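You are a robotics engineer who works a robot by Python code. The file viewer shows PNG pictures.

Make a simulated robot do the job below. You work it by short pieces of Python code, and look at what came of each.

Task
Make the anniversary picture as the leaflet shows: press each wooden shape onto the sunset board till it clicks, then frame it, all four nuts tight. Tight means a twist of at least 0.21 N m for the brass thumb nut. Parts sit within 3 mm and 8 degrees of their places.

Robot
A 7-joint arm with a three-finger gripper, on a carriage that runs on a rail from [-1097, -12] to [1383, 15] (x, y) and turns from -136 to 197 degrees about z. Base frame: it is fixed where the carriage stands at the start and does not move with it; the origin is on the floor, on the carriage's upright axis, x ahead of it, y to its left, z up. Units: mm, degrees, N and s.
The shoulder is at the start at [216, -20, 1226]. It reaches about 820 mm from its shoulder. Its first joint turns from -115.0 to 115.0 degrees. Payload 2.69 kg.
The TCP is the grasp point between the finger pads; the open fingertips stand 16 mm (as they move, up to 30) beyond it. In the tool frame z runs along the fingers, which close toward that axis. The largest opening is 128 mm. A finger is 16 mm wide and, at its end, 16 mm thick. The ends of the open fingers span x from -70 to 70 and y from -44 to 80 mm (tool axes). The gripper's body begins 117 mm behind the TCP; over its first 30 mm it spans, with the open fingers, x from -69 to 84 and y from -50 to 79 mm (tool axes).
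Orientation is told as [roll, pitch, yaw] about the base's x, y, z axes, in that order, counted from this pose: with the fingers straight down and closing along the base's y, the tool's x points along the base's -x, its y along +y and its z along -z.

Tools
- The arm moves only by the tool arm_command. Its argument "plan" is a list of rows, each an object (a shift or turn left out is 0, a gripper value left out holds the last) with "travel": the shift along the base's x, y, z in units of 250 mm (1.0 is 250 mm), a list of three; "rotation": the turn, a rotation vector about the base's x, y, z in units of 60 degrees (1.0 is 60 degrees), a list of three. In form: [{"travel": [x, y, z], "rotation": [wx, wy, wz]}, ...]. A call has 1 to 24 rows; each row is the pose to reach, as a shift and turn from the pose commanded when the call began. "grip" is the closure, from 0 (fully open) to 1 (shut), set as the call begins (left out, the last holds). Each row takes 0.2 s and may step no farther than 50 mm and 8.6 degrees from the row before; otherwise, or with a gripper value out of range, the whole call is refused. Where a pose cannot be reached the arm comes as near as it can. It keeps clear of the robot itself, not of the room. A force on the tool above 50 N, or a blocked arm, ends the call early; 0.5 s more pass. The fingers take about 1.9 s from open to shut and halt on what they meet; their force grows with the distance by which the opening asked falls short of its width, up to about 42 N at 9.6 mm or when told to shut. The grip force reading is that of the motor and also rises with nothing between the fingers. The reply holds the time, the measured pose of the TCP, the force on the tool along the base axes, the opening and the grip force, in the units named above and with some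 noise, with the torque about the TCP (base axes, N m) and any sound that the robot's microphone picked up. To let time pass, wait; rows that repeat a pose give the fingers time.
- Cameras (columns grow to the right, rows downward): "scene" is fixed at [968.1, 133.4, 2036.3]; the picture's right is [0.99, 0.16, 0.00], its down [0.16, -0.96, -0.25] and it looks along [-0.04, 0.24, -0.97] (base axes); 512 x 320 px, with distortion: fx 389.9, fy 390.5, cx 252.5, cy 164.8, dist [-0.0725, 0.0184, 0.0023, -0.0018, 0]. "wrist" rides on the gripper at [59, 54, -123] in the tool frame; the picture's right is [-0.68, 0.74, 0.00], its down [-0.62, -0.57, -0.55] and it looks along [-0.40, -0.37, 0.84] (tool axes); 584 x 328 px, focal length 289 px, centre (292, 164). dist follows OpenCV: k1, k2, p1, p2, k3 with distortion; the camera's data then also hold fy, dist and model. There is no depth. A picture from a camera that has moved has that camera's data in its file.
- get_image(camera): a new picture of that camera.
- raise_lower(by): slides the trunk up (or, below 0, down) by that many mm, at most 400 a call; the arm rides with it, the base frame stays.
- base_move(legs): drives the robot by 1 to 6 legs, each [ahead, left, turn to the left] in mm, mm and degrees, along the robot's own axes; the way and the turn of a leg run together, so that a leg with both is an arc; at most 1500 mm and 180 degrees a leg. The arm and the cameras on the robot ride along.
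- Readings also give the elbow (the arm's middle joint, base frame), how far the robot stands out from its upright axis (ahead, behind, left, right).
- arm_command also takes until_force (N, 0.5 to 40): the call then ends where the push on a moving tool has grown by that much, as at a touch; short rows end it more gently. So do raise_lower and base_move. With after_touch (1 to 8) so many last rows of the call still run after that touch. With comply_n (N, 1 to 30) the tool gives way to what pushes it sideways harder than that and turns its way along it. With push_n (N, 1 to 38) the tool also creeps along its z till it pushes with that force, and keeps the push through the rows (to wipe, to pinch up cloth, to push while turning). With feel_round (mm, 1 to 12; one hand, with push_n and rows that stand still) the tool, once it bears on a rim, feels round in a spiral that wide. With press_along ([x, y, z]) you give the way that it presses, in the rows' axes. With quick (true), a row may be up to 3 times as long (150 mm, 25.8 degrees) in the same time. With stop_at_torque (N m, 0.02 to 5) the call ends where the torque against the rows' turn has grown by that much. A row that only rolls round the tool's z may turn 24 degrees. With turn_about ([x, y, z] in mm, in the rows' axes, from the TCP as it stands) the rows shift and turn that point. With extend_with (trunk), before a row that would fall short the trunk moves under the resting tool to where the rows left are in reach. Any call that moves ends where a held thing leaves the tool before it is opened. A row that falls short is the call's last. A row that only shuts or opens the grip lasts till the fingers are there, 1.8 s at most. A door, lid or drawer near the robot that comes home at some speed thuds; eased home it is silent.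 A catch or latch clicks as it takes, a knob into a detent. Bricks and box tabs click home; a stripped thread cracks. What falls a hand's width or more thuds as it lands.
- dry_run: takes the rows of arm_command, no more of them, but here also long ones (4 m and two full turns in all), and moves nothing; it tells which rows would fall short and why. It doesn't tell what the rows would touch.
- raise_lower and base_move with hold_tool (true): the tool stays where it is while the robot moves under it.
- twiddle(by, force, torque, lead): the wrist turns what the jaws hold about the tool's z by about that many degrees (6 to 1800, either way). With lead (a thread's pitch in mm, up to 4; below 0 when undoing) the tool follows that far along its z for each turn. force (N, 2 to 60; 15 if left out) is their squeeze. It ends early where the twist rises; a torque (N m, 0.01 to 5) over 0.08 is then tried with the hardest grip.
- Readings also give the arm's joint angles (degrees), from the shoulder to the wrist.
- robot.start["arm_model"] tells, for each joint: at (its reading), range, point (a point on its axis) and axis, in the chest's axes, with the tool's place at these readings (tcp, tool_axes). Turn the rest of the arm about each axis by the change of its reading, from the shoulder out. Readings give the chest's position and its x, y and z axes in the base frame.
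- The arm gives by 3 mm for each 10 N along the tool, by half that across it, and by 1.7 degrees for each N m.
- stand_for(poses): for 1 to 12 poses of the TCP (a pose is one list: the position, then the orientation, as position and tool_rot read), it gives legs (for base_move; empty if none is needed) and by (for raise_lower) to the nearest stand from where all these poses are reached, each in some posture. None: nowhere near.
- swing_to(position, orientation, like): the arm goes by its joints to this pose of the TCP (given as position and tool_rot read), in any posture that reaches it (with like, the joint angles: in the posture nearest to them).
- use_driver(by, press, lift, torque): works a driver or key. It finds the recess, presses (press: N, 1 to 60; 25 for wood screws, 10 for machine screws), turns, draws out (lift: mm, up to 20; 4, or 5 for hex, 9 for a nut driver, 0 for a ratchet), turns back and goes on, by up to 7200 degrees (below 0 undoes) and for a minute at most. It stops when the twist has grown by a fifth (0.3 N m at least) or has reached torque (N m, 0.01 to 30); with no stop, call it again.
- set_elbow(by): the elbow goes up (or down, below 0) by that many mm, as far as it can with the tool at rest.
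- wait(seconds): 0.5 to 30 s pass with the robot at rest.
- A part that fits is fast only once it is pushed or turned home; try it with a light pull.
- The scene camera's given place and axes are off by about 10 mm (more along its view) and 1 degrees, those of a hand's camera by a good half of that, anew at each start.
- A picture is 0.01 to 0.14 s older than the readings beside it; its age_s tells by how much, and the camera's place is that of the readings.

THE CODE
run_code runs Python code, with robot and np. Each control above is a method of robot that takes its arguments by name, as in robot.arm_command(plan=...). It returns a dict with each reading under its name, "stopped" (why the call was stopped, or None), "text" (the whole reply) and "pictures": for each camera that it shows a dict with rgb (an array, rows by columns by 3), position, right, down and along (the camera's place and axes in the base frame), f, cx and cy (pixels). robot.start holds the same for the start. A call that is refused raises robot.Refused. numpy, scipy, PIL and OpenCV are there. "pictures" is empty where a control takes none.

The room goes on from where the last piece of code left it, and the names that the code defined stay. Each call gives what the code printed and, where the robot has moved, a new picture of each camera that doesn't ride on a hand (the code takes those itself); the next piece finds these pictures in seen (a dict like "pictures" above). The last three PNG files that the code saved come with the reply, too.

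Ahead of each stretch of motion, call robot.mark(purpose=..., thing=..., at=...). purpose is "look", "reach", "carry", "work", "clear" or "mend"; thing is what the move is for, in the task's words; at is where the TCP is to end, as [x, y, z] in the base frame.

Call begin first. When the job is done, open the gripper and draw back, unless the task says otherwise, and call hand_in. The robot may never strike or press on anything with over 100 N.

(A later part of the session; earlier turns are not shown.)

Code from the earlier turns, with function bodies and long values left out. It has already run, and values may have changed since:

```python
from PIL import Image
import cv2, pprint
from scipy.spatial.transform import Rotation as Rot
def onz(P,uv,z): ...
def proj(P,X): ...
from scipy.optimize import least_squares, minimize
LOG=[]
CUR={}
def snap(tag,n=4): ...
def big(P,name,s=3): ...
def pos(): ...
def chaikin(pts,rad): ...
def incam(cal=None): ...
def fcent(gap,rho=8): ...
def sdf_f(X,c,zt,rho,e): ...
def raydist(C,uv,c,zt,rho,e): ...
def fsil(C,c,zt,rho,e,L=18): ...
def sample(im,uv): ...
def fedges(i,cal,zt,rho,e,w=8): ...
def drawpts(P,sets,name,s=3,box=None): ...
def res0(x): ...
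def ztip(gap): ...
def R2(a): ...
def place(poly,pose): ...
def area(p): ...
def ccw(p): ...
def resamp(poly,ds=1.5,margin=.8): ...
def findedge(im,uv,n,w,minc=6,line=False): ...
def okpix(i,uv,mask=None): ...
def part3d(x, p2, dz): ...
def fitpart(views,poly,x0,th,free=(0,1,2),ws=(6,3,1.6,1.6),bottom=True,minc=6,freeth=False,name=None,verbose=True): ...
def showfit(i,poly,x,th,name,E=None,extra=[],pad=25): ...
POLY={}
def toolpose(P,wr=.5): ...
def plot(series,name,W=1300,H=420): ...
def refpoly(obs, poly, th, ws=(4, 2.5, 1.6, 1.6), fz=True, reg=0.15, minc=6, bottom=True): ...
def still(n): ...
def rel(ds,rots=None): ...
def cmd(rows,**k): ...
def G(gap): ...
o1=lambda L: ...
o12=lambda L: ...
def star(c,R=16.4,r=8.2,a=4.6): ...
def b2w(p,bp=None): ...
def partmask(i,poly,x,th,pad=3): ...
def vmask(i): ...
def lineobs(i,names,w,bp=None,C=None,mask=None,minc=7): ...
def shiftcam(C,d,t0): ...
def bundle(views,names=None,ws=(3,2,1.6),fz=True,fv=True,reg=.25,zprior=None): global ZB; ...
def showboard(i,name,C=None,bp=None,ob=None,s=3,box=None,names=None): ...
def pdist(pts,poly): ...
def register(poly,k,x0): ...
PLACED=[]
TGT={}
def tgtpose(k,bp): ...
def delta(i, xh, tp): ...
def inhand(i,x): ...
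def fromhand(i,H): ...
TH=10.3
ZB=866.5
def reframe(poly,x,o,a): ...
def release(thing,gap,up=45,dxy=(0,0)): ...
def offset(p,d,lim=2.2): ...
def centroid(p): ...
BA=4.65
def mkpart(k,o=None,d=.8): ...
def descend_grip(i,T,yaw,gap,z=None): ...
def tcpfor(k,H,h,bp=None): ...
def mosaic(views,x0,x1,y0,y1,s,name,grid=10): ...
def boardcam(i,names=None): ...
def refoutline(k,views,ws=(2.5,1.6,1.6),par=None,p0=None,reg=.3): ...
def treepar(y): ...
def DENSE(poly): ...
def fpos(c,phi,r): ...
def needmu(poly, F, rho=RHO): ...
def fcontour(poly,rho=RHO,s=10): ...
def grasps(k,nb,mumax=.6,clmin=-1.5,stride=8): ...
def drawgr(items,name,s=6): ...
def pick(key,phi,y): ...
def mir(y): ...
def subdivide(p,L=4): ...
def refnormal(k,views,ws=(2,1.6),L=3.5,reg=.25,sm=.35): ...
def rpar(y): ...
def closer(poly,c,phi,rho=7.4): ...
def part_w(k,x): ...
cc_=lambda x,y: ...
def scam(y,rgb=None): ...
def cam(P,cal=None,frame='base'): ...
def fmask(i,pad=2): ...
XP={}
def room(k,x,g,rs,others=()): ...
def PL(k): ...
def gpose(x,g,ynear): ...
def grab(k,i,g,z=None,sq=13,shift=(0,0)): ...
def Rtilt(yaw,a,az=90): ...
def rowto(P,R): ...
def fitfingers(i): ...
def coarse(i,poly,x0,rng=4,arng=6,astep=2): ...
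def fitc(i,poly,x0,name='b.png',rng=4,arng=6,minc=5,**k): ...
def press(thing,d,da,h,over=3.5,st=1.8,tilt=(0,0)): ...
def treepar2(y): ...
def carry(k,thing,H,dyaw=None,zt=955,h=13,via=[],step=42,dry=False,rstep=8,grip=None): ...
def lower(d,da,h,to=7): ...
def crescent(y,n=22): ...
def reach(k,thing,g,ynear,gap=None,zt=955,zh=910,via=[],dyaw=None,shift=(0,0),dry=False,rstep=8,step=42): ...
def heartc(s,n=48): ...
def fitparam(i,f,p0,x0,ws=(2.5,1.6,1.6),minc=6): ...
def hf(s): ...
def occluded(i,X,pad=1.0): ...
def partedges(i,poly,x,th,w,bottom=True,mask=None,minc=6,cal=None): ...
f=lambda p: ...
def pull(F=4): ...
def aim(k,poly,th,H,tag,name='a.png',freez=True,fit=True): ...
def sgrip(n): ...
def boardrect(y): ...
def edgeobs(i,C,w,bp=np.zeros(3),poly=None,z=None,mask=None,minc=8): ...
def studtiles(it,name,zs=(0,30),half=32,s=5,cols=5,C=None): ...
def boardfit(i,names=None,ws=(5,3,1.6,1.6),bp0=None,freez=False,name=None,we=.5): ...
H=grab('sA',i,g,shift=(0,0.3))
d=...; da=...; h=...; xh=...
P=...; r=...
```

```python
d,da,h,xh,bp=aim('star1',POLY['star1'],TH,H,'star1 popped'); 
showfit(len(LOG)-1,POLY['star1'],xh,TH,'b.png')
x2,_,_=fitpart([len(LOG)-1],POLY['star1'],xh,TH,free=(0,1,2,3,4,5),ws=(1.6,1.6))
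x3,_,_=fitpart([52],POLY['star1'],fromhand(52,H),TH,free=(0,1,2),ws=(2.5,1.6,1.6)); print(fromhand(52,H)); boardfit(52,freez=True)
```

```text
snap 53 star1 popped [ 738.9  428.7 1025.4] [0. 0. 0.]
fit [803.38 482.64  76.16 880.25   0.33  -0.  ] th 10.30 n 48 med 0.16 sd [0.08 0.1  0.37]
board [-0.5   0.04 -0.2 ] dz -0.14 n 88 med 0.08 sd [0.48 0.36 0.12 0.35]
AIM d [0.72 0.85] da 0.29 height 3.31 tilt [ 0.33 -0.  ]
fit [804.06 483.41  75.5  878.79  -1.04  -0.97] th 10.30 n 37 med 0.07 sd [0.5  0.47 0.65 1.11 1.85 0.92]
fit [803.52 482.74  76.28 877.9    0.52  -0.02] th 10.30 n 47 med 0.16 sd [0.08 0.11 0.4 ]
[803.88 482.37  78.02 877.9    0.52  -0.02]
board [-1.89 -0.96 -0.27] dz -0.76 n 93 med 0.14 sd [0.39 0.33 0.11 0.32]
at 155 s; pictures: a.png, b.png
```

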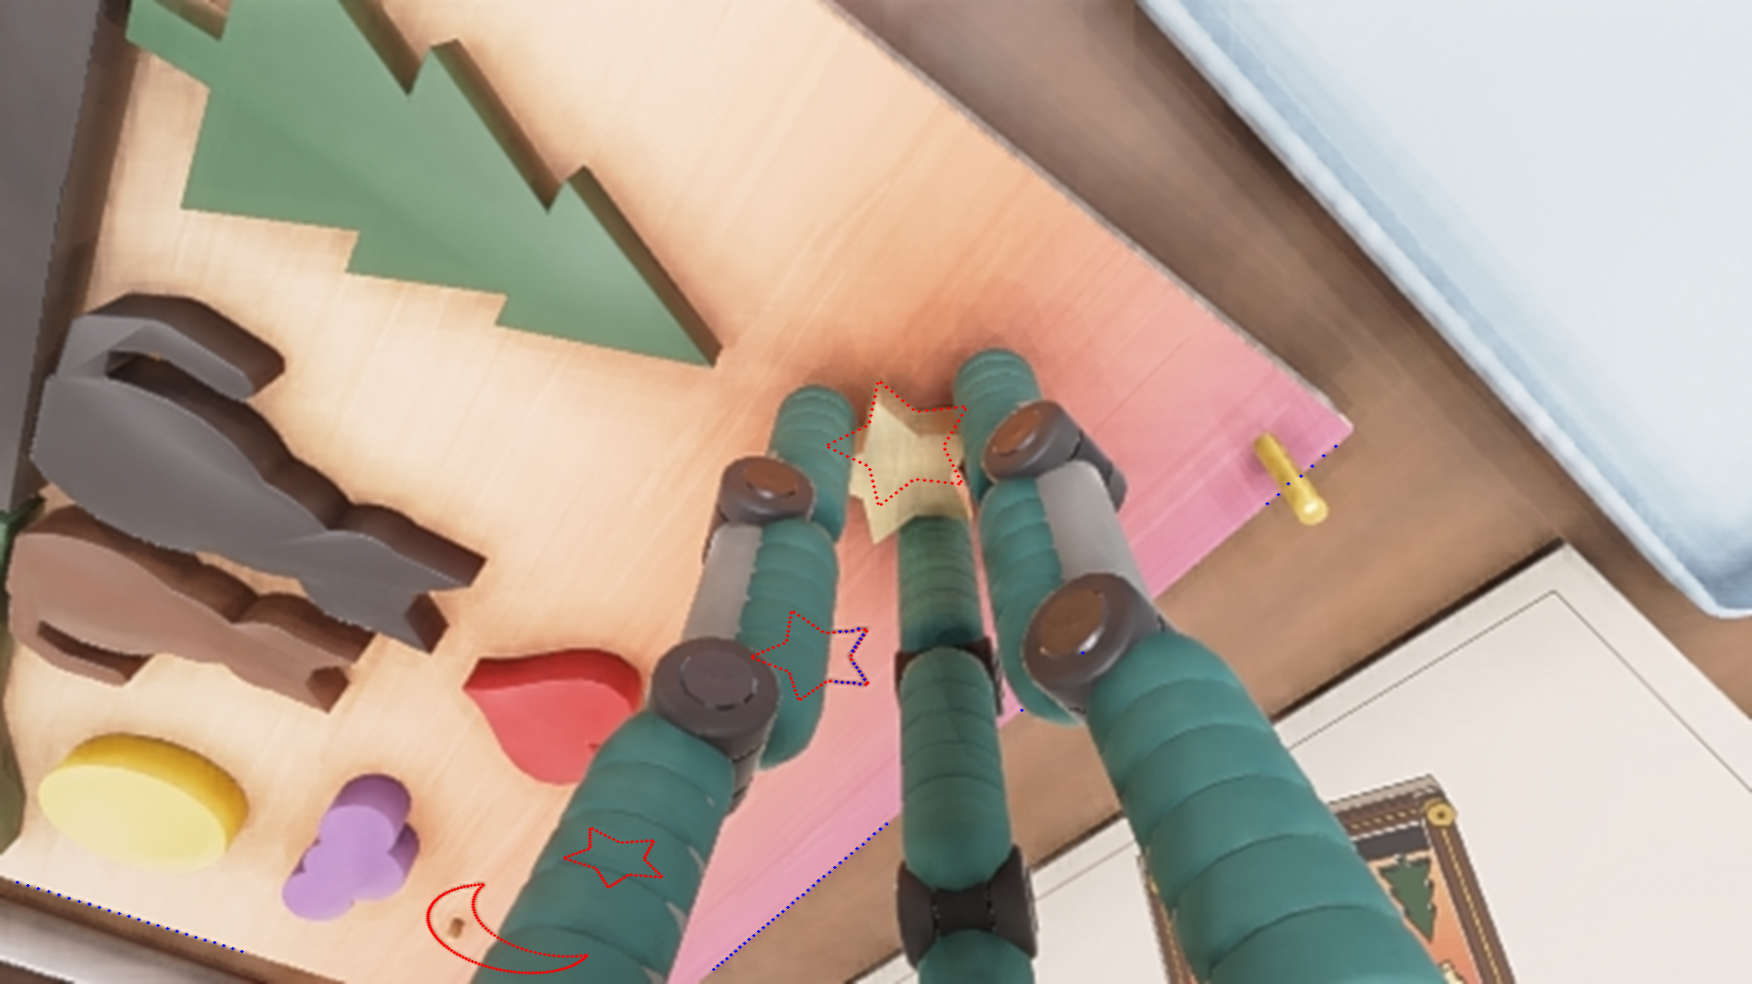

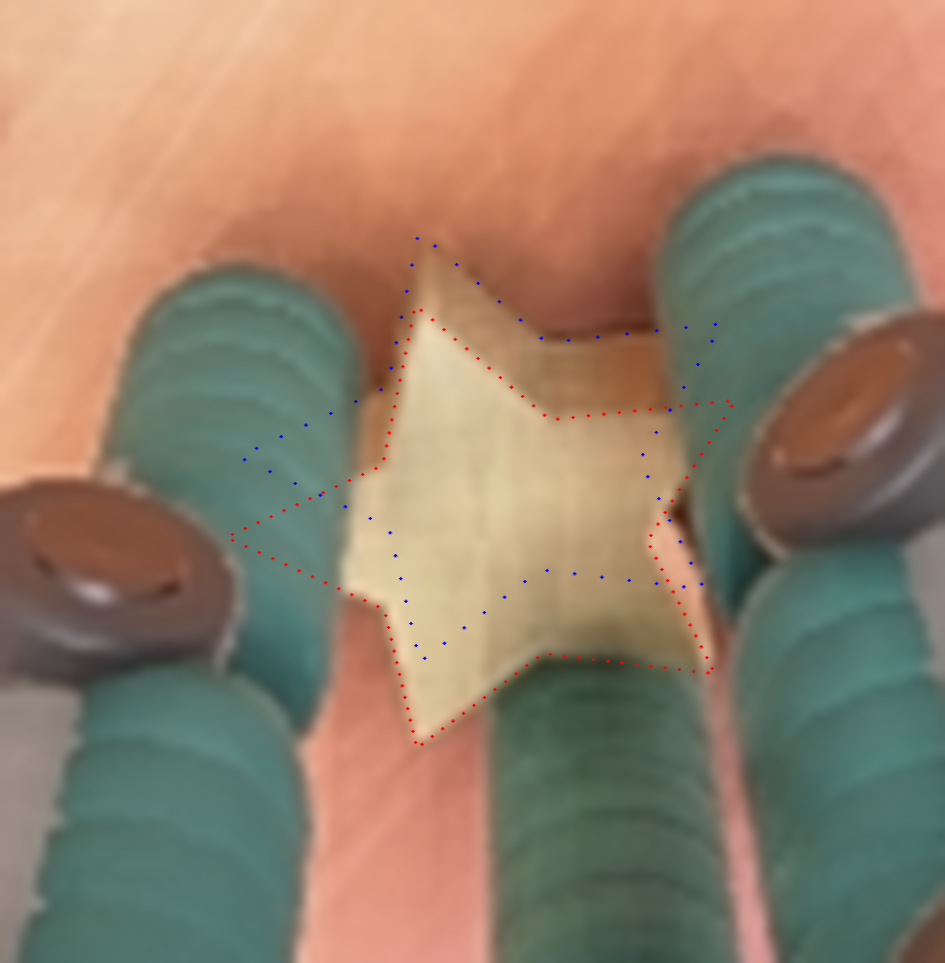

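```python
p=pos(); robot.mark(purpose='mend',thing='star (lift clear, press home again)',at=[p[0]+.7,p[1]+.5,p[2]-3])
dx,dy=0.8,0.4; hh=2.8
zs=[3,6,6,3.5,1.5,-.3,-2,-3.7,-5.4,-7,-8.3,-8.3]
r=cmd(rel([[dx*min(1,(k+1)/2),dy*min(1,(k+1)/2),z] for k,z in enumerate(zs)],[[0,0,.3]]*len(zs)))
P=snap('star1 pressed again',2); big(P,'a.png',2)
```

```text
t=157.8 pos [800.4, 481.8, 898.8] rot [-0.2, -0.5, 83.6] F [0.4, -3.0, 15.4] M [0.03, 0.0, 0.1] gap 26.3 gf 42.3 q [63.4, -64.4, 53.0, 112.6, -5.3, 16.2, 5.2]  
   >> joints allow a turn about the tool's z of: [160.0, -170.0]
   >> heard: snap
snap 54 star1 pressed again [ 739.6  426.9 1022.5] [0. 0. 0.]
at 158 s; pictures: scene, a.png
```

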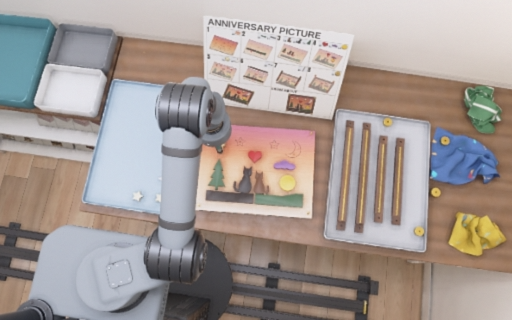

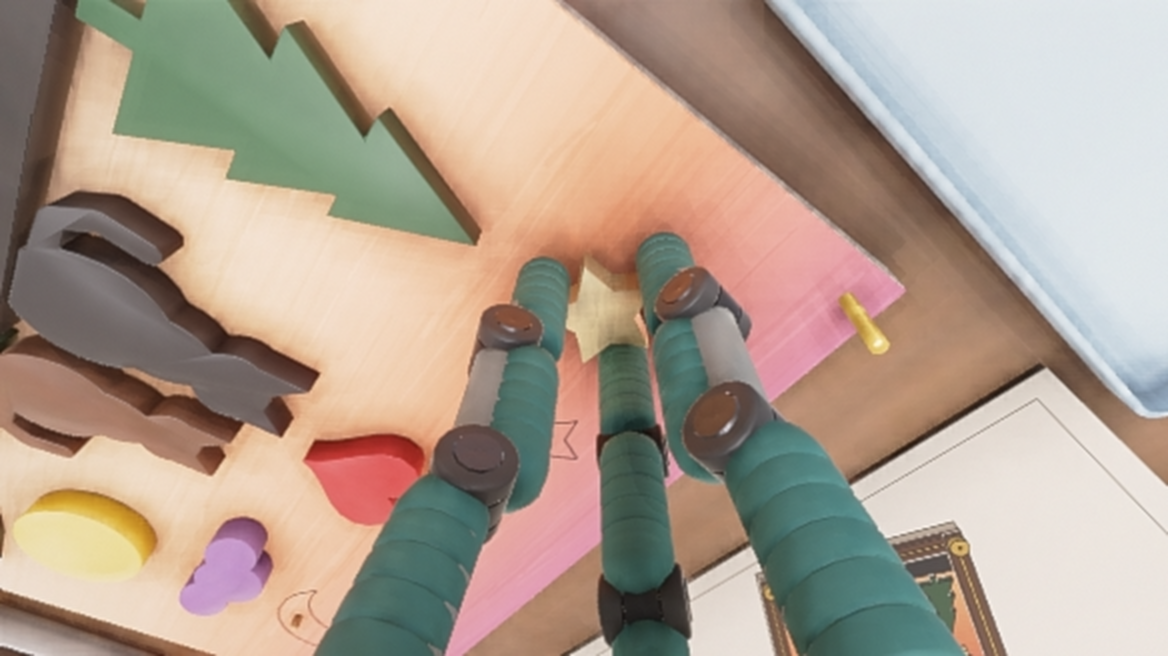

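```python
robot.mark(purpose='work',thing='star (check with a light pull)',at=list(pos()))
up=6.9
r=cmd(rel([[0,0,z] for z in (up*.45,up*.85,up,up,up,up)]))
```

```text
t=159.4 pos [799.8, 483.0, 898.9] rot [-0.4, 0.2, 83.1] F [-0.5, 0.6, 0.5] M [-0.02, 0.03, 0.0] gap 26.3 gf 41.6 q [63.0, -63.9, 52.9, 112.3, -5.6, 17.4, 5.3]  
   >> mean force: [0.16, -0.11, -0.18]
   >> joints allow a turn about the tool's z of: [160.0, -170.0]
   >> heard: pop
at 159 s; pictures: scene
```

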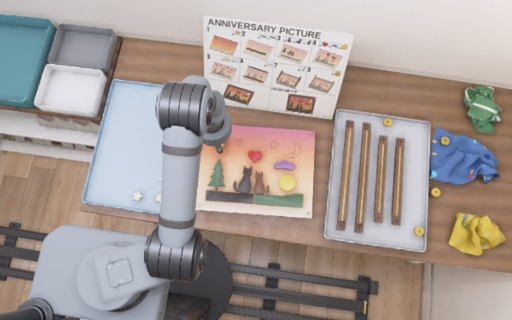

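```python
P=snap('star1 popped 2',4)
def relmove(i,j,box=None):
    # camera motion between two near views, from the board-plane/parts (homography-free small motion), using dense flow on known planes
    a=cv2.cvtColor(LOG[i]['rgb'].astype(np.float32),cv2.COLOR_RGB2GRAY); b=cv2.cvtColor(LOG[j]['rgb'].astype(np.float32),cv2.COLOR_RGB2GRAY)
    a8=np.clip(a,0,255).astype(np.uint8); b8=np.clip(b,0,255).astype(np.uint8)
    m=(~(fmask(i)|fmask(j))).astype(np.uint8); m=cv2.erode(m,np.ones((15,15),np.uint8)); m[110:195,270:335]=0
    p=cv2.goodFeaturesToTrack(a8,120,.01,6,mask=m); q,st,_=cv2.calcOpticalFlowPyrLK(a8,b8,p,None,winSize=(11,11),maxLevel=2)
    p=p[st[:,0]==1,0]; q=q[st[:,0]==1,0]; C=cam(i); X=onz(C,p,ZB+6)
    ok=(X[:,0]>740)&(X[:,0]<1120)&(X[:,1]>270)&(X[:,1]<580); X=X[ok]; q=q[ok]
    t,R=toolpose(LOG[i]); c=t+R@H[0]-[0,0,TH]
    def res(y): return (proj(C,(X-c-y[:3])@Rot.from_rotvec(np.radians(y[3:])).as_matrix()+c)-q).ravel()
    s=least_squares(res,np.zeros(6),loss='cauchy',f_scale=.3); print(i,'->',j,'held point moved',s.x[:3],'turn',s.x[3:],'n',len(X),'med %.2f'%np.median(np.abs(s.fun)))
    return s.x
print(fmask(54).mean())
relmove(52,53); relmove(52,54); relmove(54,55); relmove(51,52)
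for j in (50,51,52,53,54,55):
    x,_,_=fitpart([j],POLY['star1'],fromhand(j,H),TH,free=(0,1,2),ws=(2.5,1.6,1.6),verbose=False); Hh=inhand(j,x); print(j,Hh[0],np.degrees(np.arctan2(Hh[1][1,0],Hh[1][0,0])))
im=np.hstack([cv2.resize(LOG[j]['rgb'][105:200,260:345].astype(np.float32),None,fx=5,fy=5,interpolation=cv2.INTER_LANCZOS4) for j in (52,53,54,55)])
Image.fromarray(np.clip(im,0,255).astype(np.uint8)).save('a.png')
```

```text
snap 55 star1 popped 2 [ 738.8  430.  1023.5] [0. 0. 0.]
0.2578829769462078
52 -> 53 held point moved [-0.56 -0.36  2.31] turn [-0.23 -0.01 -0.03] n 109 med 0.22
52 -> 54 held point moved [ 0.25 -0.19 -0.04] turn [ 0.06 -0.01  0.63] n 104 med 0.15
54 -> 55 held point moved [-0.06  0.13  0.25] turn [-0.71  0.   -0.51] n 110 med 0.15
51 -> 52 held point moved [  0.32  -0.47 -12.84] turn [ 0.46 -0.5   1.21] n 99 med 0.40
50 [-0.27 -4.39 21.32] -175.0220679315149
51 [-0.46 -4.   21.32] -173.36498515732697
52 [-0.6  -3.98 21.32] -173.2814080672129
53 [-0.61 -3.91 21.32] -173.15722013486987
54 [-0.89 -3.84 21.32] -172.7842060046125
55 [-0.91 -3.68 21.31] -172.21946115485972
at 159 s; pictures: a.png
```

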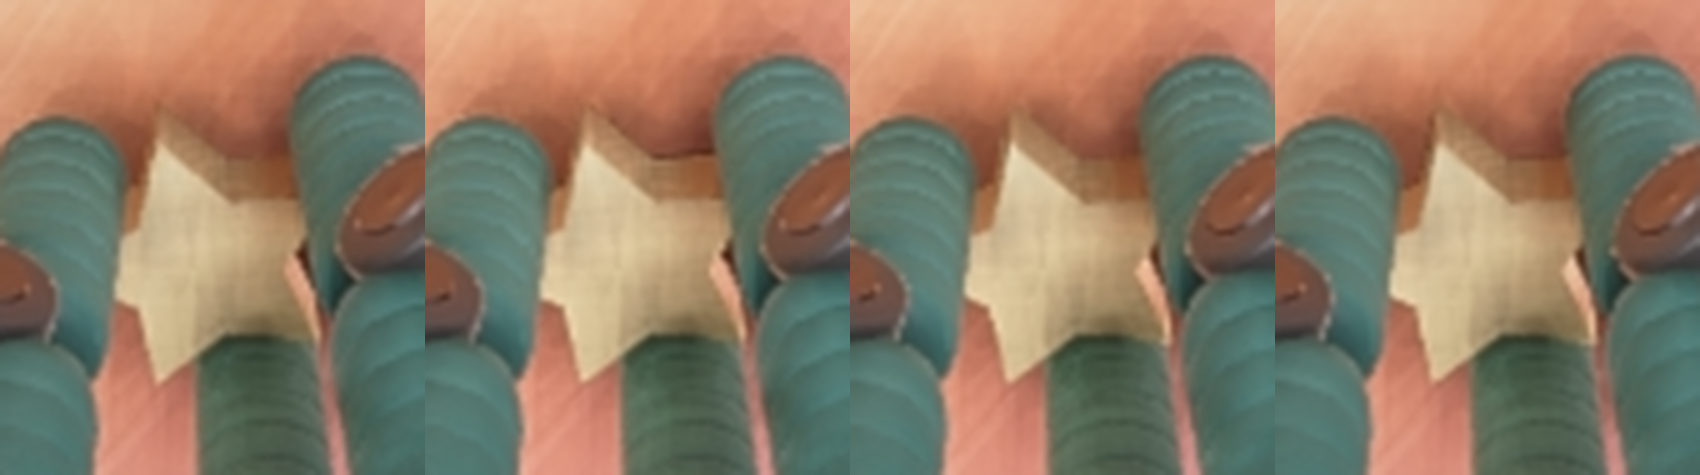

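```python
p=pos(); robot.mark(purpose='mend',thing='star (lift clear, level it, press home again)',at=[p[0],p[1],p[2]])
w=np.array([.7,0,1.0]); dd=np.array([0.05,-.15])-np.radians([-31*w[1],31*w[0]])
zs=[3.5,7,7,4.5,2.5,.8,-1,-2.7,-4.2,-5.3,-5.3]; f=[.5]+[1]*10
r=cmd(rel([[dd[0]*a,dd[1]*a,z] for a,z in zip(f,zs)],[w*a for a in f]))
P=snap('star1 pressed 3',3); relmove(54,56); relmove(55,56)
```

```text
t=161.6 pos [800.6, 481.2, 898.9] rot [-0.2, -1.1, 84.0] F [0.1, -0.2, 13.1] M [0.04, 0.02, 0.04] gap 26.3 gf 41.5 q [63.8, -64.7, 52.8, 113.3, -4.7, 15.1, 4.5]  
   >> joints allow a turn about the tool's z of: [160.0, -170.0]
   >> heard: snap
snap 56 star1 pressed 3 [ 740.   424.6 1022.1] [0. 0. 0.]
54 -> 56 held point moved [ 0.15 -0.13 -0.03] turn [0.44 0.15 0.49] n 104 med 0.21
55 -> 56 held point moved [ 0.17 -0.28 -0.14] turn [1.18 0.17 1.02] n 103 med 0.21
at 162 s; pictures: scene
```

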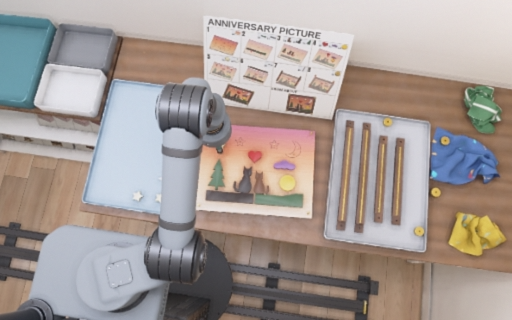

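```python
robot.mark(purpose='work',thing='star (check with a light pull)',at=list(pos()))
up=6.2
r=cmd(still(2)+rel([[0,0,z] for z in (up*.45,up*.85,up,up,up,up)]),grip=G(26.2))
P=snap('star1 light pull',3); relmove(56,57); big(P,'a.png',2)
```

```text
t=164.2 pos [800.3, 481.1, 900.0] rot [0.0, -0.7, 84.1] F [0.6, -0.3, -1.8] M [-0.02, 0.02, 0.02] gap 27.0 gf 2.5 q [63.7, -64.6, 52.5, 113.5, -4.3, 15.3, 3.9]  
   >> mean force: [0.3, -0.4, -1.78]
   >> joints allow a turn about the tool's z of: [170.0, -170.0]
snap 57 star1 light pull [ 741.1  423.7 1022.6] [0. 0. 0.]
56 -> 57 held point moved [ 0.15 -0.16  0.97] turn [-0.18  0.13  0.04] n 105 med 0.17
at 164 s; pictures: scene, a.png
```

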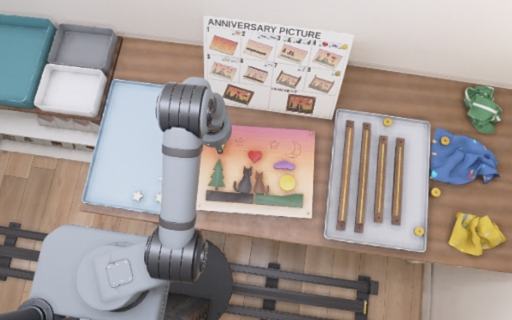

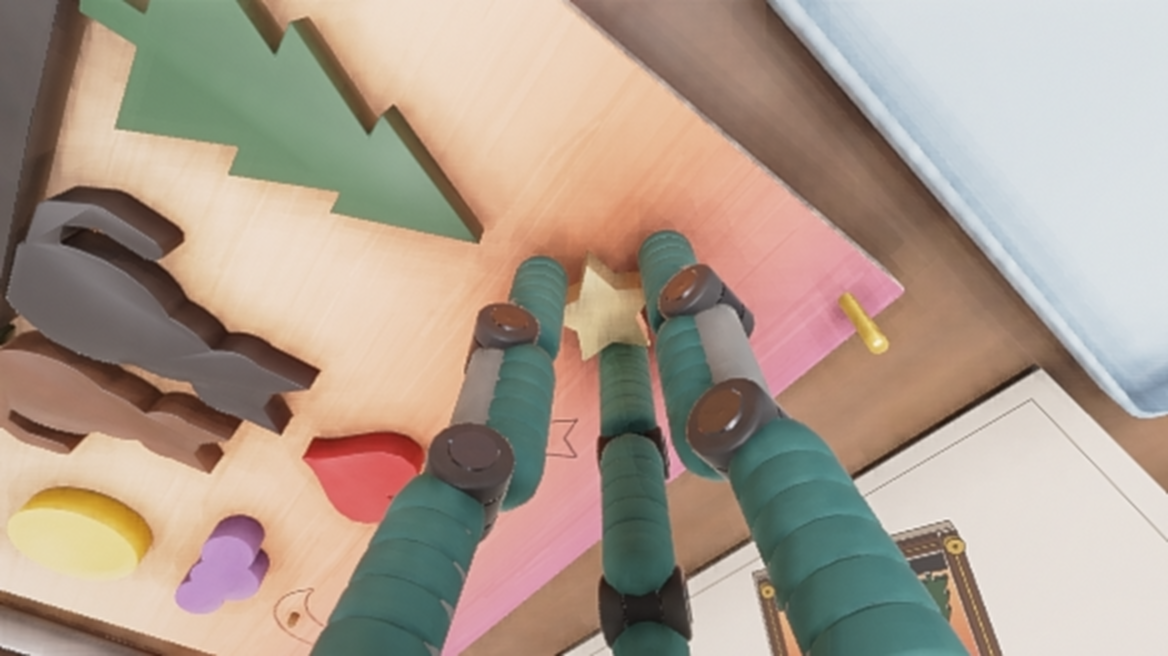

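```python
def softpull(thing,F=2.5,short=0.1):
    robot.mark(purpose='work',thing=thing+' (check with a light pull)',at=list(pos()))
    up=(CUR['contact_force'][2]+F)*.31+1.4
    return cmd(still(2)+rel([[0,0,z] for z in (up*.45,up*.85,up,up,up,up)]),grip=G(CUR['finger_gap']-short))
PLACED.append('star1'); r=release('star',33,45)
P=snap('star1 released',3); big(P,'a.png',2)
print(XP['sB'],XP['sC'],XP['moon'])
for k,ns in (('sB',(0,1,2,3,4)),('sC',(0,1,2,3,4))):
    for n in ns:
        print(k,n,gpose(XP[k],sgrip(n),90)); room(k,XP[k],sgrip(n),[24.2],others=[q for q in('sB','sC','moon') if q!=k])
```

```text
t=165.7 pos [801.5, 482.3, 945.0] rot [0.0, -0.8, 84.3] F [-0.3, -0.3, 0.1] M [-0.01, 0.01, 0.0] gap 32.4 gf 0.1 q [62.9, -63.6, 44.0, 115.9, -5.9, 22.3, 1.8]  
   >> joints allow a turn about the tool's z of: [170.0, -170.0]
snap 58 star1 released [ 741.1  425.7 1069. ] [0. 0. 0.]
[578.52 287.01  -8.99 864.3    0.     0.  ] [649.24 292.78 -14.4  864.3    0.     0.  ] [655.82 373.12  14.34 864.3    0.     0.  ]
sB 0 (array([579.34, 292.21]), np.float64(111.01168917353017))
r 24.2 gap 32.1 self [3.38 3.26 3.26] wall [62.08 29.7  22.85] others [np.float64(29.4), np.float64(50.0)]
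sB 1 (array([573.82, 289.4 ]), np.float64(63.01168917353016))
r 24.2 gap 32.1 self [3.26 3.38 3.26] wall [48.47 46.57 11.26] others [np.float64(31.9), np.float64(52.8)]
sB 2 (array([574.79, 283.28]), np.float64(135.01168917353016))
r 24.2 gap 32.1 self [3.26 3.38 3.26] wall [52.73 12.32 22.88] others [np.float64(29.4), np.float64(67.3)]
sB 3 (array([580.91, 282.32]), np.float64(87.01168917353017))
r 24.2 gap 32.1 self [3.26 3.26 3.38] wall [48.5  29.74  6.66] others [np.float64(31.9), np.float64(52.8)]
sB 4 (array([583.72, 287.84]), np.float64(39.01168917353016))
r 24.2 gap 32.1 self [3.38 3.26 3.26] wall [37.42 52.71 11.27] others [np.float64(20.5), np.float64(55.5)]
sC 0 (array([650.55, 297.88]), np.float64(105.60403988179124))
r 24.2 gap 32.1 self [3.38 3.26 3.26] wall [51.81 37.02 26.3 ] others [np.float64(22.9), np.float64(18.9)]
sC 1 (array([644.79, 295.6 ]), np.float64(57.60403988179124))
r 24.2 gap 32.1 self [3.26 3.38 3.26] wall [42.26 54.23 16.95] others [np.float64(25.7), np.float64(33.7)]
sC 2 (array([645.18, 289.42]), np.float64(129.60403988179124))
r 24.2 gap 32.1 self [3.26 3.38 3.26] wall [58.83 19.64 26.34] others [np.float64(26.1), np.float64(25.9)]
sC 3 (array([651.18, 287.88]), np.float64(81.60403988179124))
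r 24.2 gap 32.1 self [3.26 3.26 3.38] wall [42.28 37.06 10.79] others [np.float64(22.9), np.float64(35.4)]
sC 4 (array([654.5 , 293.11]), np.float64(33.60403988179124))
r 24.2 gap 32.1 self [3.38 3.26 3.26] wall [29.95 58.81 16.96] others [np.float64(42.5), np.float64(25.9)]
at 166 s; pictures: scene, a.png
```

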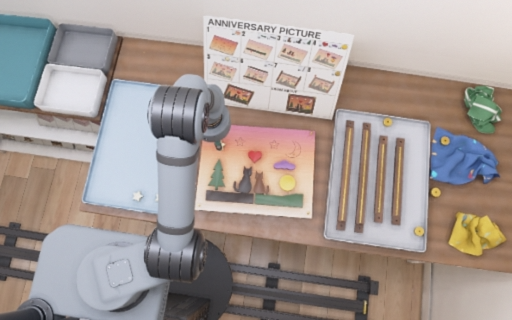

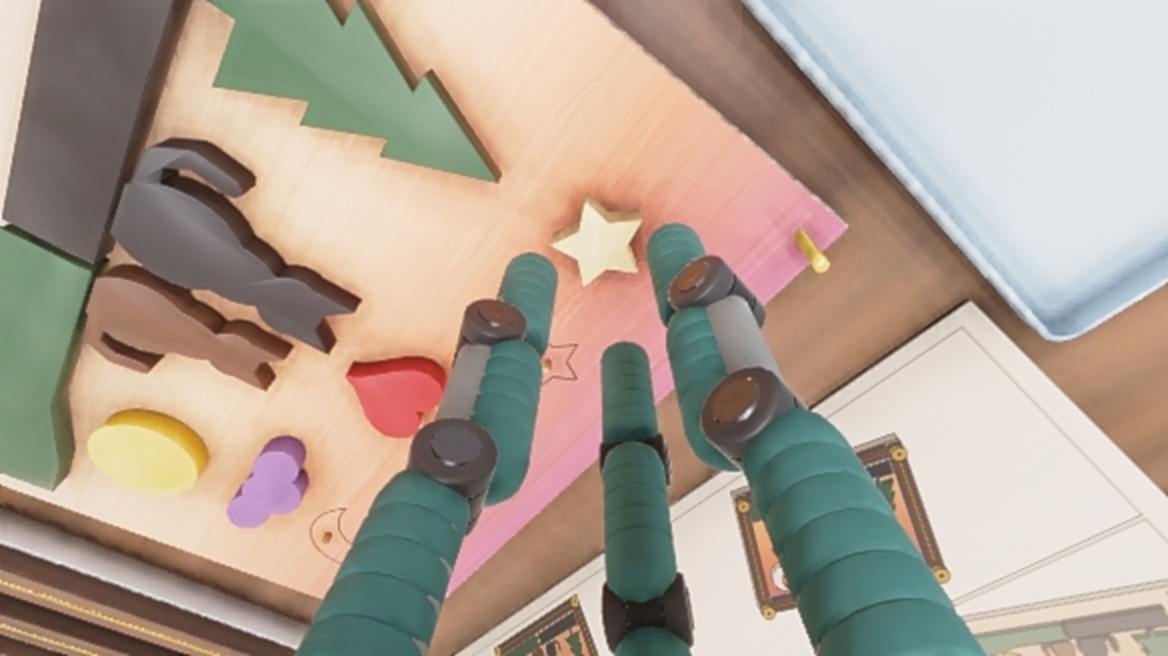

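```python
g=sgrip(3); i=reach('sB','star',g,87)
```

```text
to [580.91 282.32] 87.01168917353017 2.711689173530175 11 every row is in reach
t=168.3 pos [579.6, 281.3, 910.2] rot [-0.2, 0.2, 86.7] F [0.3, -0.5, 0.1] M [0.0, 0.01, 0.01] gap 32.4 gf 0.1 q [62.9, -120.5, 46.8, 132.9, 1.7, 0.6, 59.4]  
   >> joints allow a turn about the tool's z of: [270.0, -360.0]
snap 59 above sB [ 522.1  224.7 1034.7] [0. 0. 0.]
fit [578.35 286.8   -8.81 864.3    0.     0.  ] th 10.30 n 42 med 0.09 sd [0.11 0.08 0.39]
at 168 s; pictures: scene, b.png, a.png
```

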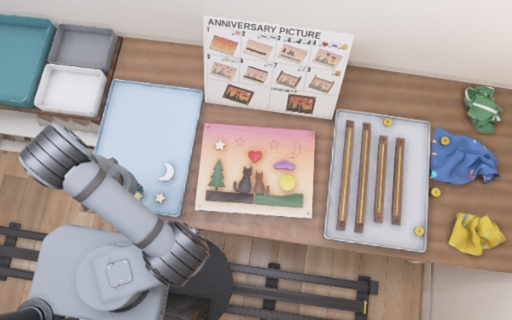

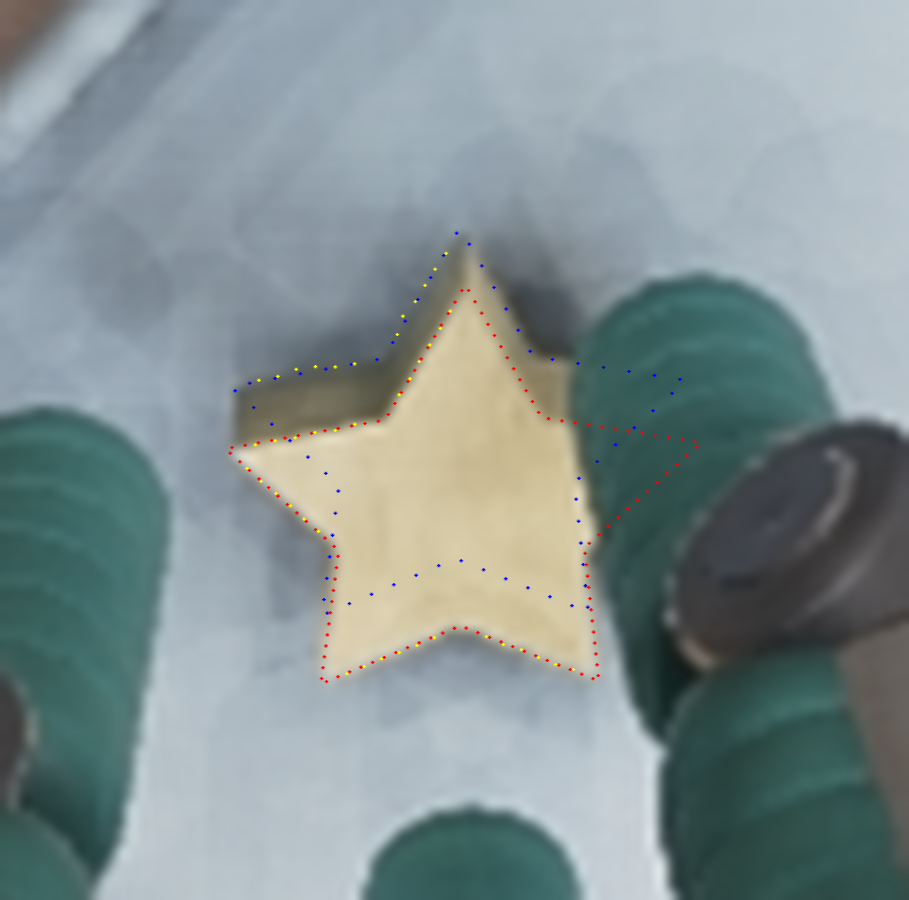

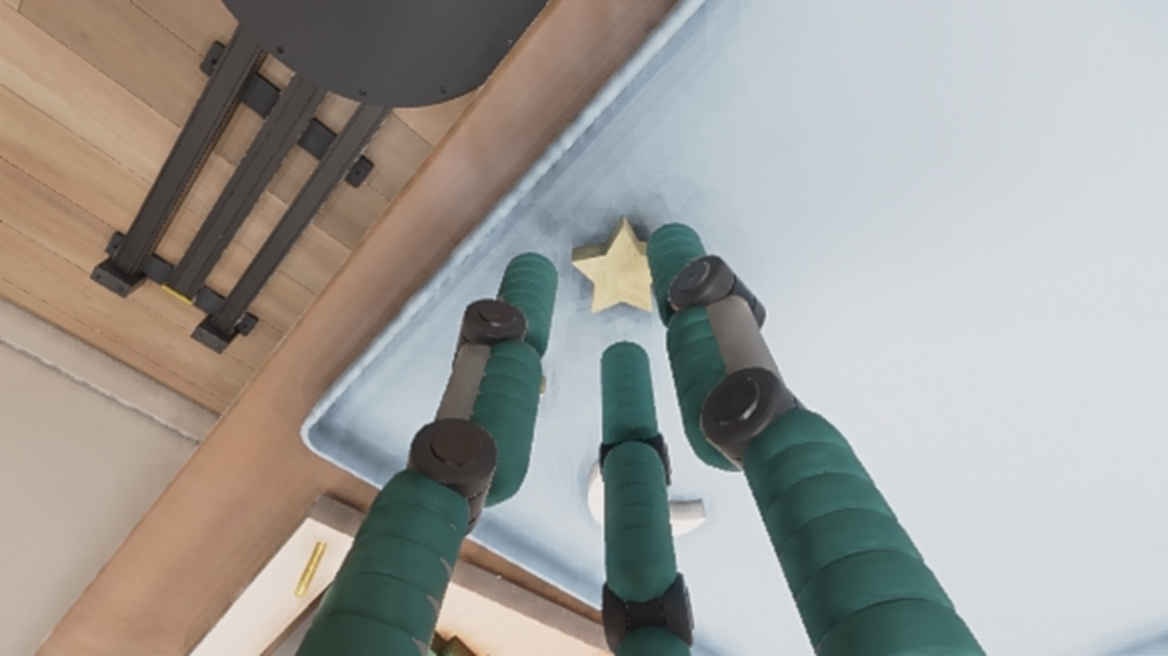

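```python
H=grab('sB',i,g)
```

```text
t=169.4 pos [581.5, 283.3, 885.3] rot [-0.1, 0.1, 87.2] F [-0.3, -0.7, 0.3] M [0.0, 0.02, -0.06] gap 32.4 gf 0.0 q [64.5, -121.2, 52.4, 130.3, 0.5, -2.8, 61.1]  
   >> joints allow a turn about the tool's z of: [270.0, -240.0]
t=170.5 pos [581.1, 282.9, 885.4] rot [0.0, -0.1, 87.5] F [-0.2, 0.6, -0.6] M [-0.02, 0.01, -0.02] gap 24.9 gf 41.9 q [58.1, -116.9, 51.7, 134.6, 2.8, -7.3, 62.8]  
   >> mean force: [0.35, 0.23, 0.15]
   >> joints allow a turn about the tool's z of: [270.0, -240.0]
snap 60 sB gripped [ 524.8  223.7 1010.4] [0. 0. 0.]
fit [579.65 287.68  -6.22 864.3    0.     0.  ] th 10.30 n 40 med 0.16 sd [0.14 0.09 0.5 ]
H [-4.91  1.56 21.96] grip centre [ 1.89 -4.85] phi 63.7 r 20.6 planned [66.    3.1  -4.26 20.22]
at 171 s; pictures: scene, b.png
```

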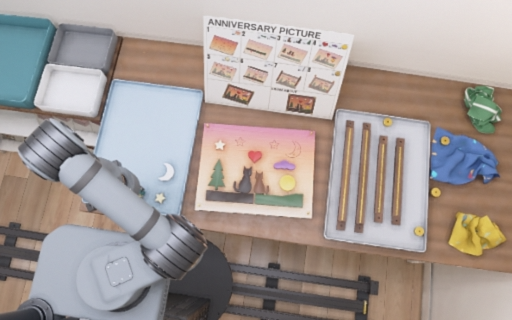

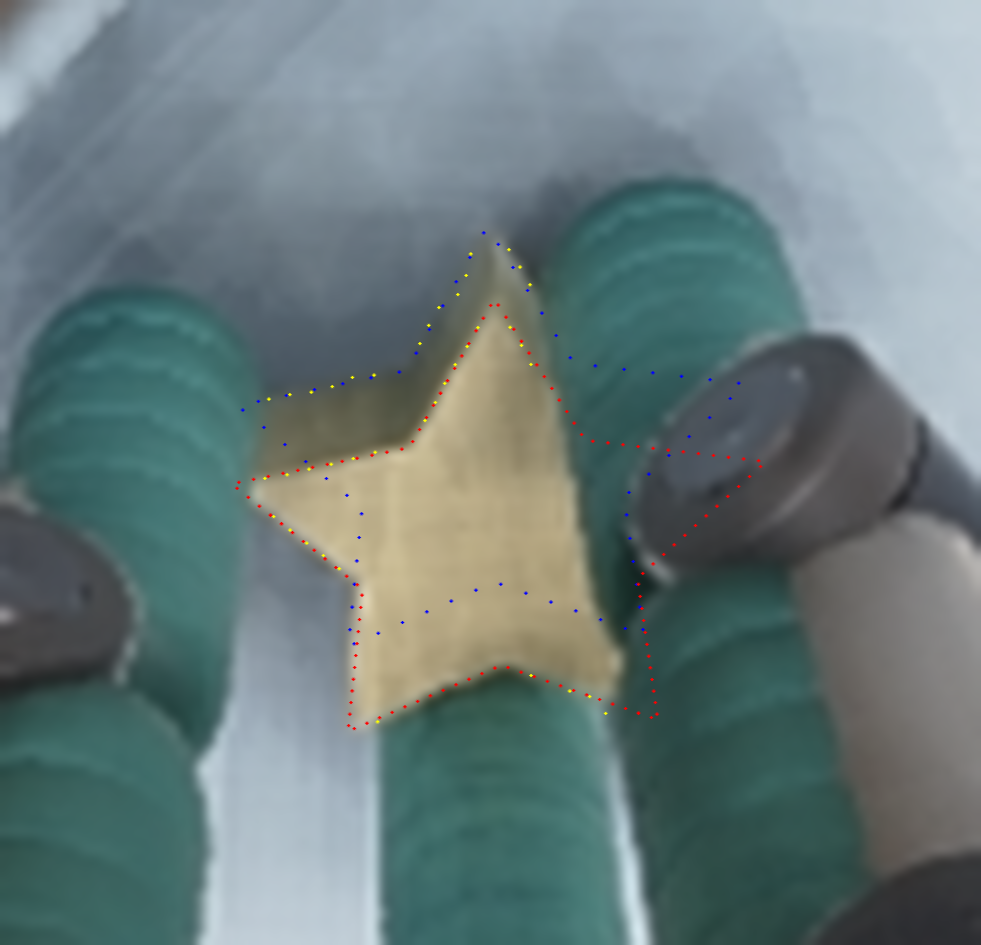

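```python
r=carry('star2','star',H)
if r:
    d,da,h,xh,bp=aim('star2',POLY['star1'],TH,H,'over star2'); showfit(len(LOG)-1,POLY['star1'],xh,TH,'b.png')
```

```text
to [866.05 502.32 911.76] 98.28962706000516 10.78962706000516 14 every row is in reach
t=173.5 pos [867.3, 503.3, 911.1] rot [0.2, -0.2, 98.1] F [-0.8, -0.1, -0.1] M [0.0, -0.04, -0.02] gap 24.9 gf 42.2 q [65.9, -56.6, 53.2, 104.0, -6.1, 26.4, -24.0]  
   >> joints allow a turn about the tool's z of: [190.0, -150.0]
snap 61 over star2 [ 820.7  435.5 1034.8] [0. 0. 0.]
fit [863.61 508.06   4.75 889.25   0.02   0.23] th 10.30 n 43 med 0.14 sd [0.12 0.08 0.46]
board [-1.74  0.26 -0.26] dz -0.25 n 202 med 0.07 sd [0.1  0.08 0.04 0.07]
AIM d [-0.18 -0.41] da -0.36 height 12.20 tilt [0.02 0.23]
at 174 s; pictures: scene, a.png, b.png
```

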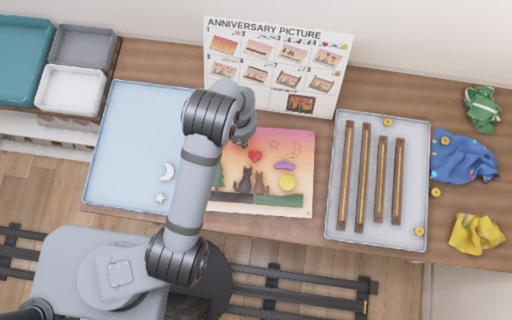

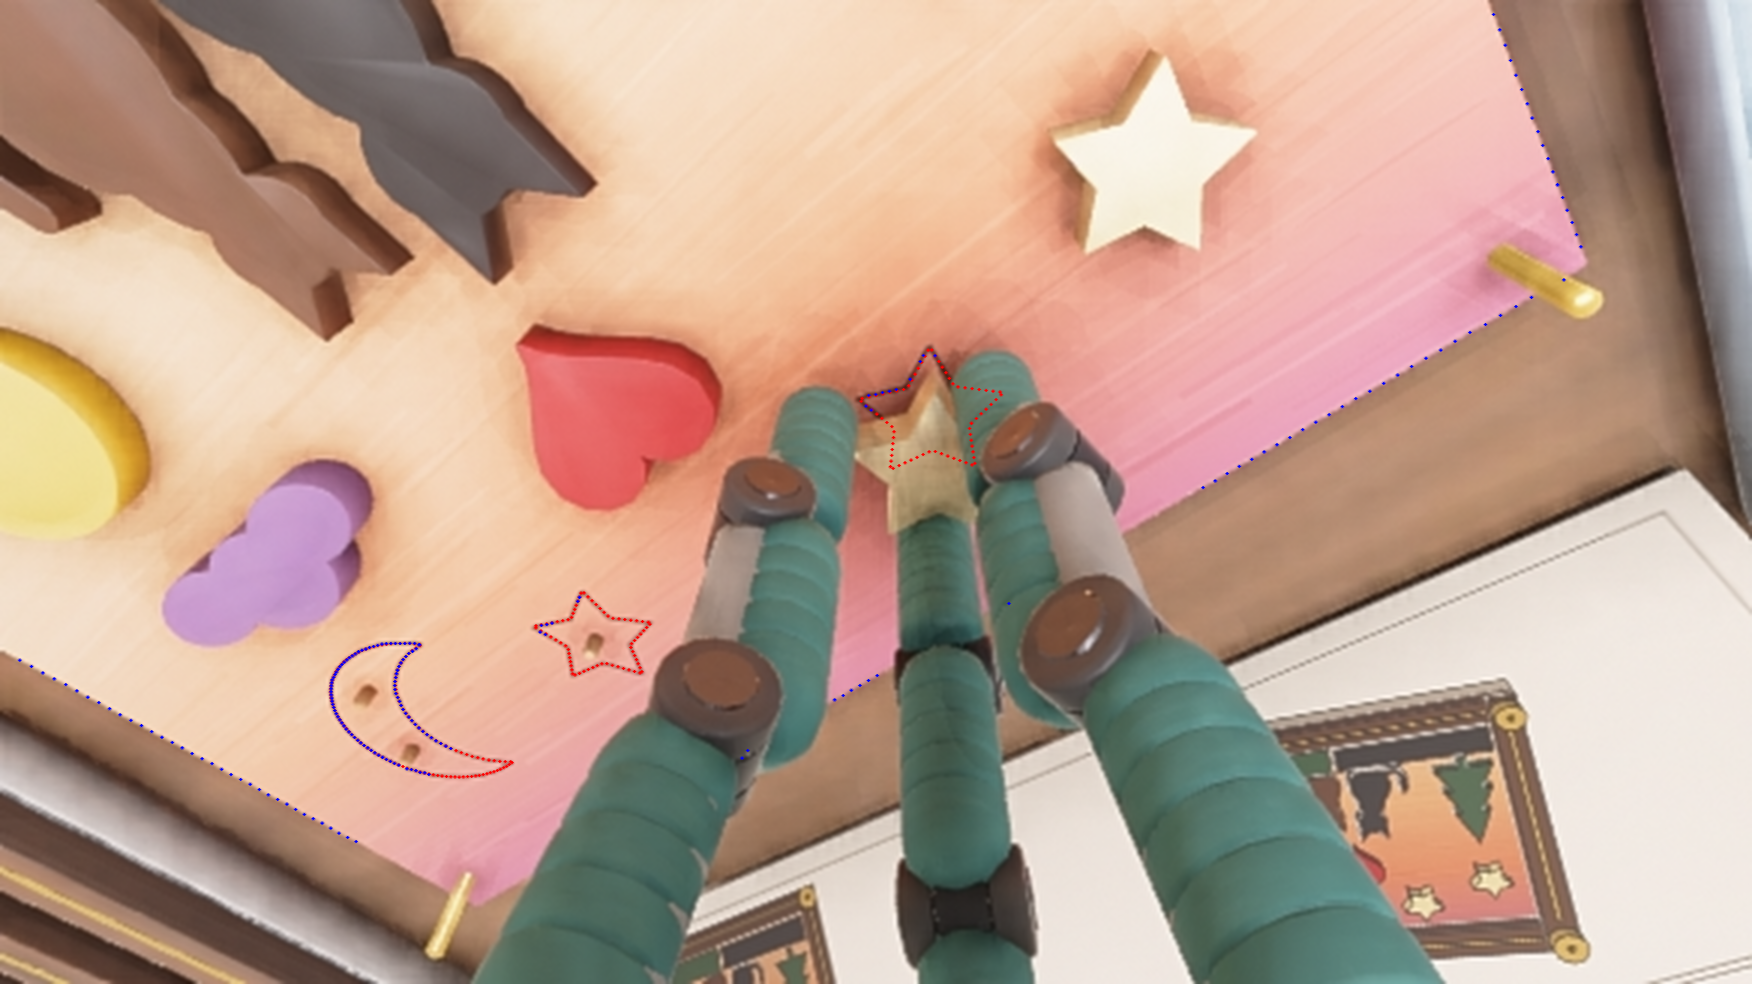

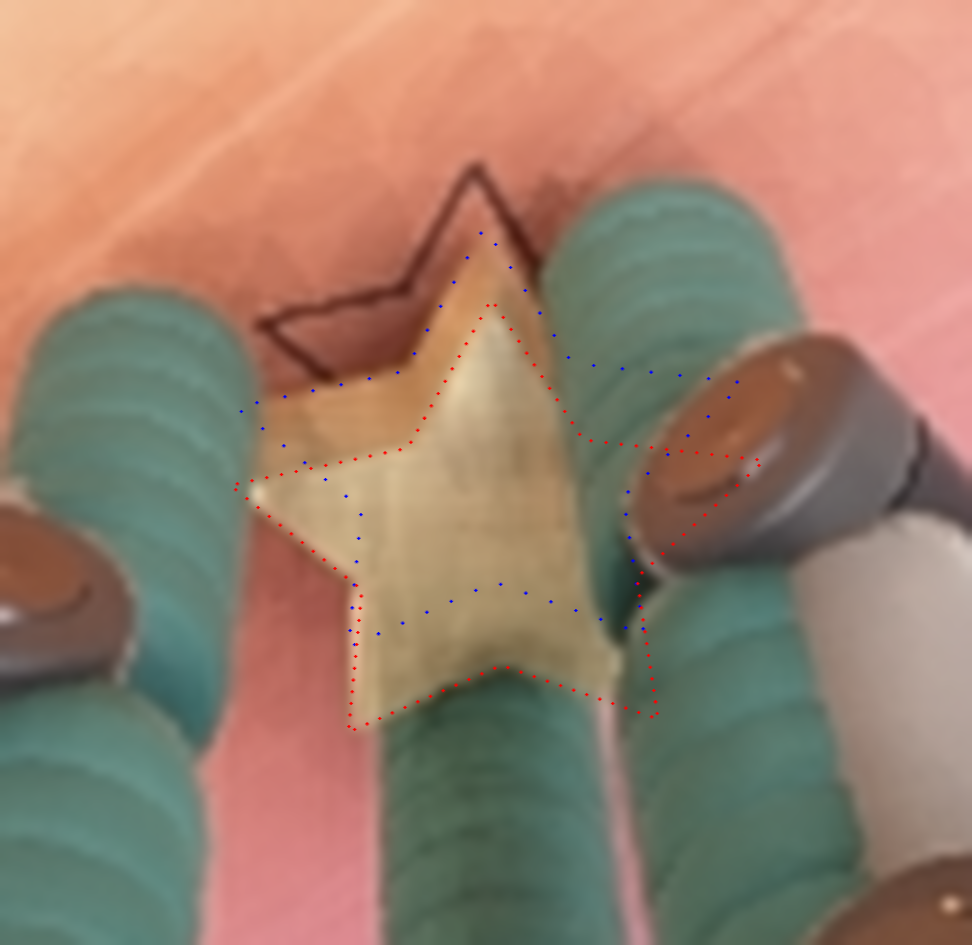

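```python
r=press('star',d,da,h,over=4.3,tilt=xh[4:])
if 'snap' in r['text'] and 'pop' not in r['text']:
    r=softpull('star'); P=snap('star2 light pull',3); big(P,'a.png',2)
```

```text
t=175.8 pos [866.5, 502.0, 897.4] rot [-0.3, -0.4, 98.0] F [3.8, 1.0, 5.4] M [-0.01, -0.02, 0.0] gap 24.9 gf 41.8 q [68.5, -60.2, 56.6, 101.7, -7.1, 24.7, -21.2]  
   >> joints allow a turn about the tool's z of: [190.0, -150.0]
   >> heard: snap
t=178.0 pos [865.8, 502.4, 898.2] rot [-0.3, -0.4, 98.0] F [1.1, 3.0, -1.9] M [0.03, -0.04, -0.03] gap 25.7 gf 4.5 q [68.6, -60.4, 56.5, 102.0, -7.0, 24.5, -21.1]  
   >> mean force: [2.12, 2.36, -2.08]
   >> joints allow a turn about the tool's z of: [190.0, -150.0]
snap 62 star2 light pull [ 820.3  433.3 1021.3] [0. 0. 0.]
at 178 s; pictures: scene, a.png
```

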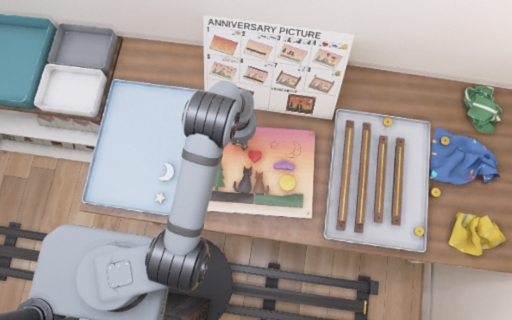

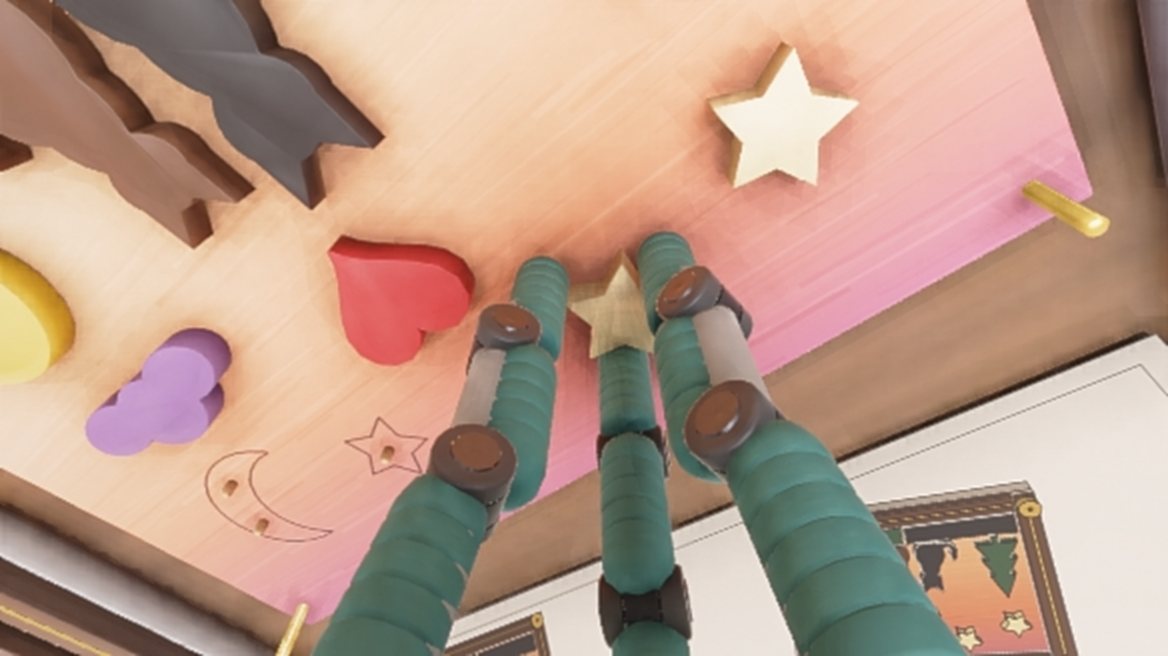

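```python
PLACED.append('star2'); r=release('star',33,45)
if 'pop' not in r['text']:
    g=sgrip(0); i=reach('sC','star',g,105)
```

```text
t=179.5 pos [866.3, 501.3, 943.5] rot [-0.5, 0.2, 98.1] F [0.5, -0.3, 0.1] M [-0.02, -0.02, -0.03] gap 32.9 gf 0.1 q [67.6, -59.3, 48.8, 104.0, -9.0, 31.5, -23.0]  
   >> joints allow a turn about the tool's z of: [190.0, -140.0]
to [650.55 297.88] 105.60403988179124 7.504039881791243 11 every row is in reach
t=182.2 pos [650.1, 298.4, 909.7] rot [0.1, -0.1, 105.7] F [0.4, 0.0, -0.4] M [-0.03, -0.02, -0.02] gap 32.9 gf 0.1 q [82.3, -121.7, 47.1, 132.5, 6.6, 0.4, 17.7]  
   >> joints allow a turn about the tool's z of: [310.0, -360.0]
snap 63 above sC [ 612.3  224.3 1032.9] [0. 0. 0.]
fit [648.91 291.86 -14.28 864.3    0.     0.  ] th 10.30 n 74 med 0.11 sd [0.06 0.06 0.25]
at 182 s; pictures: scene, b.png, a.png
```

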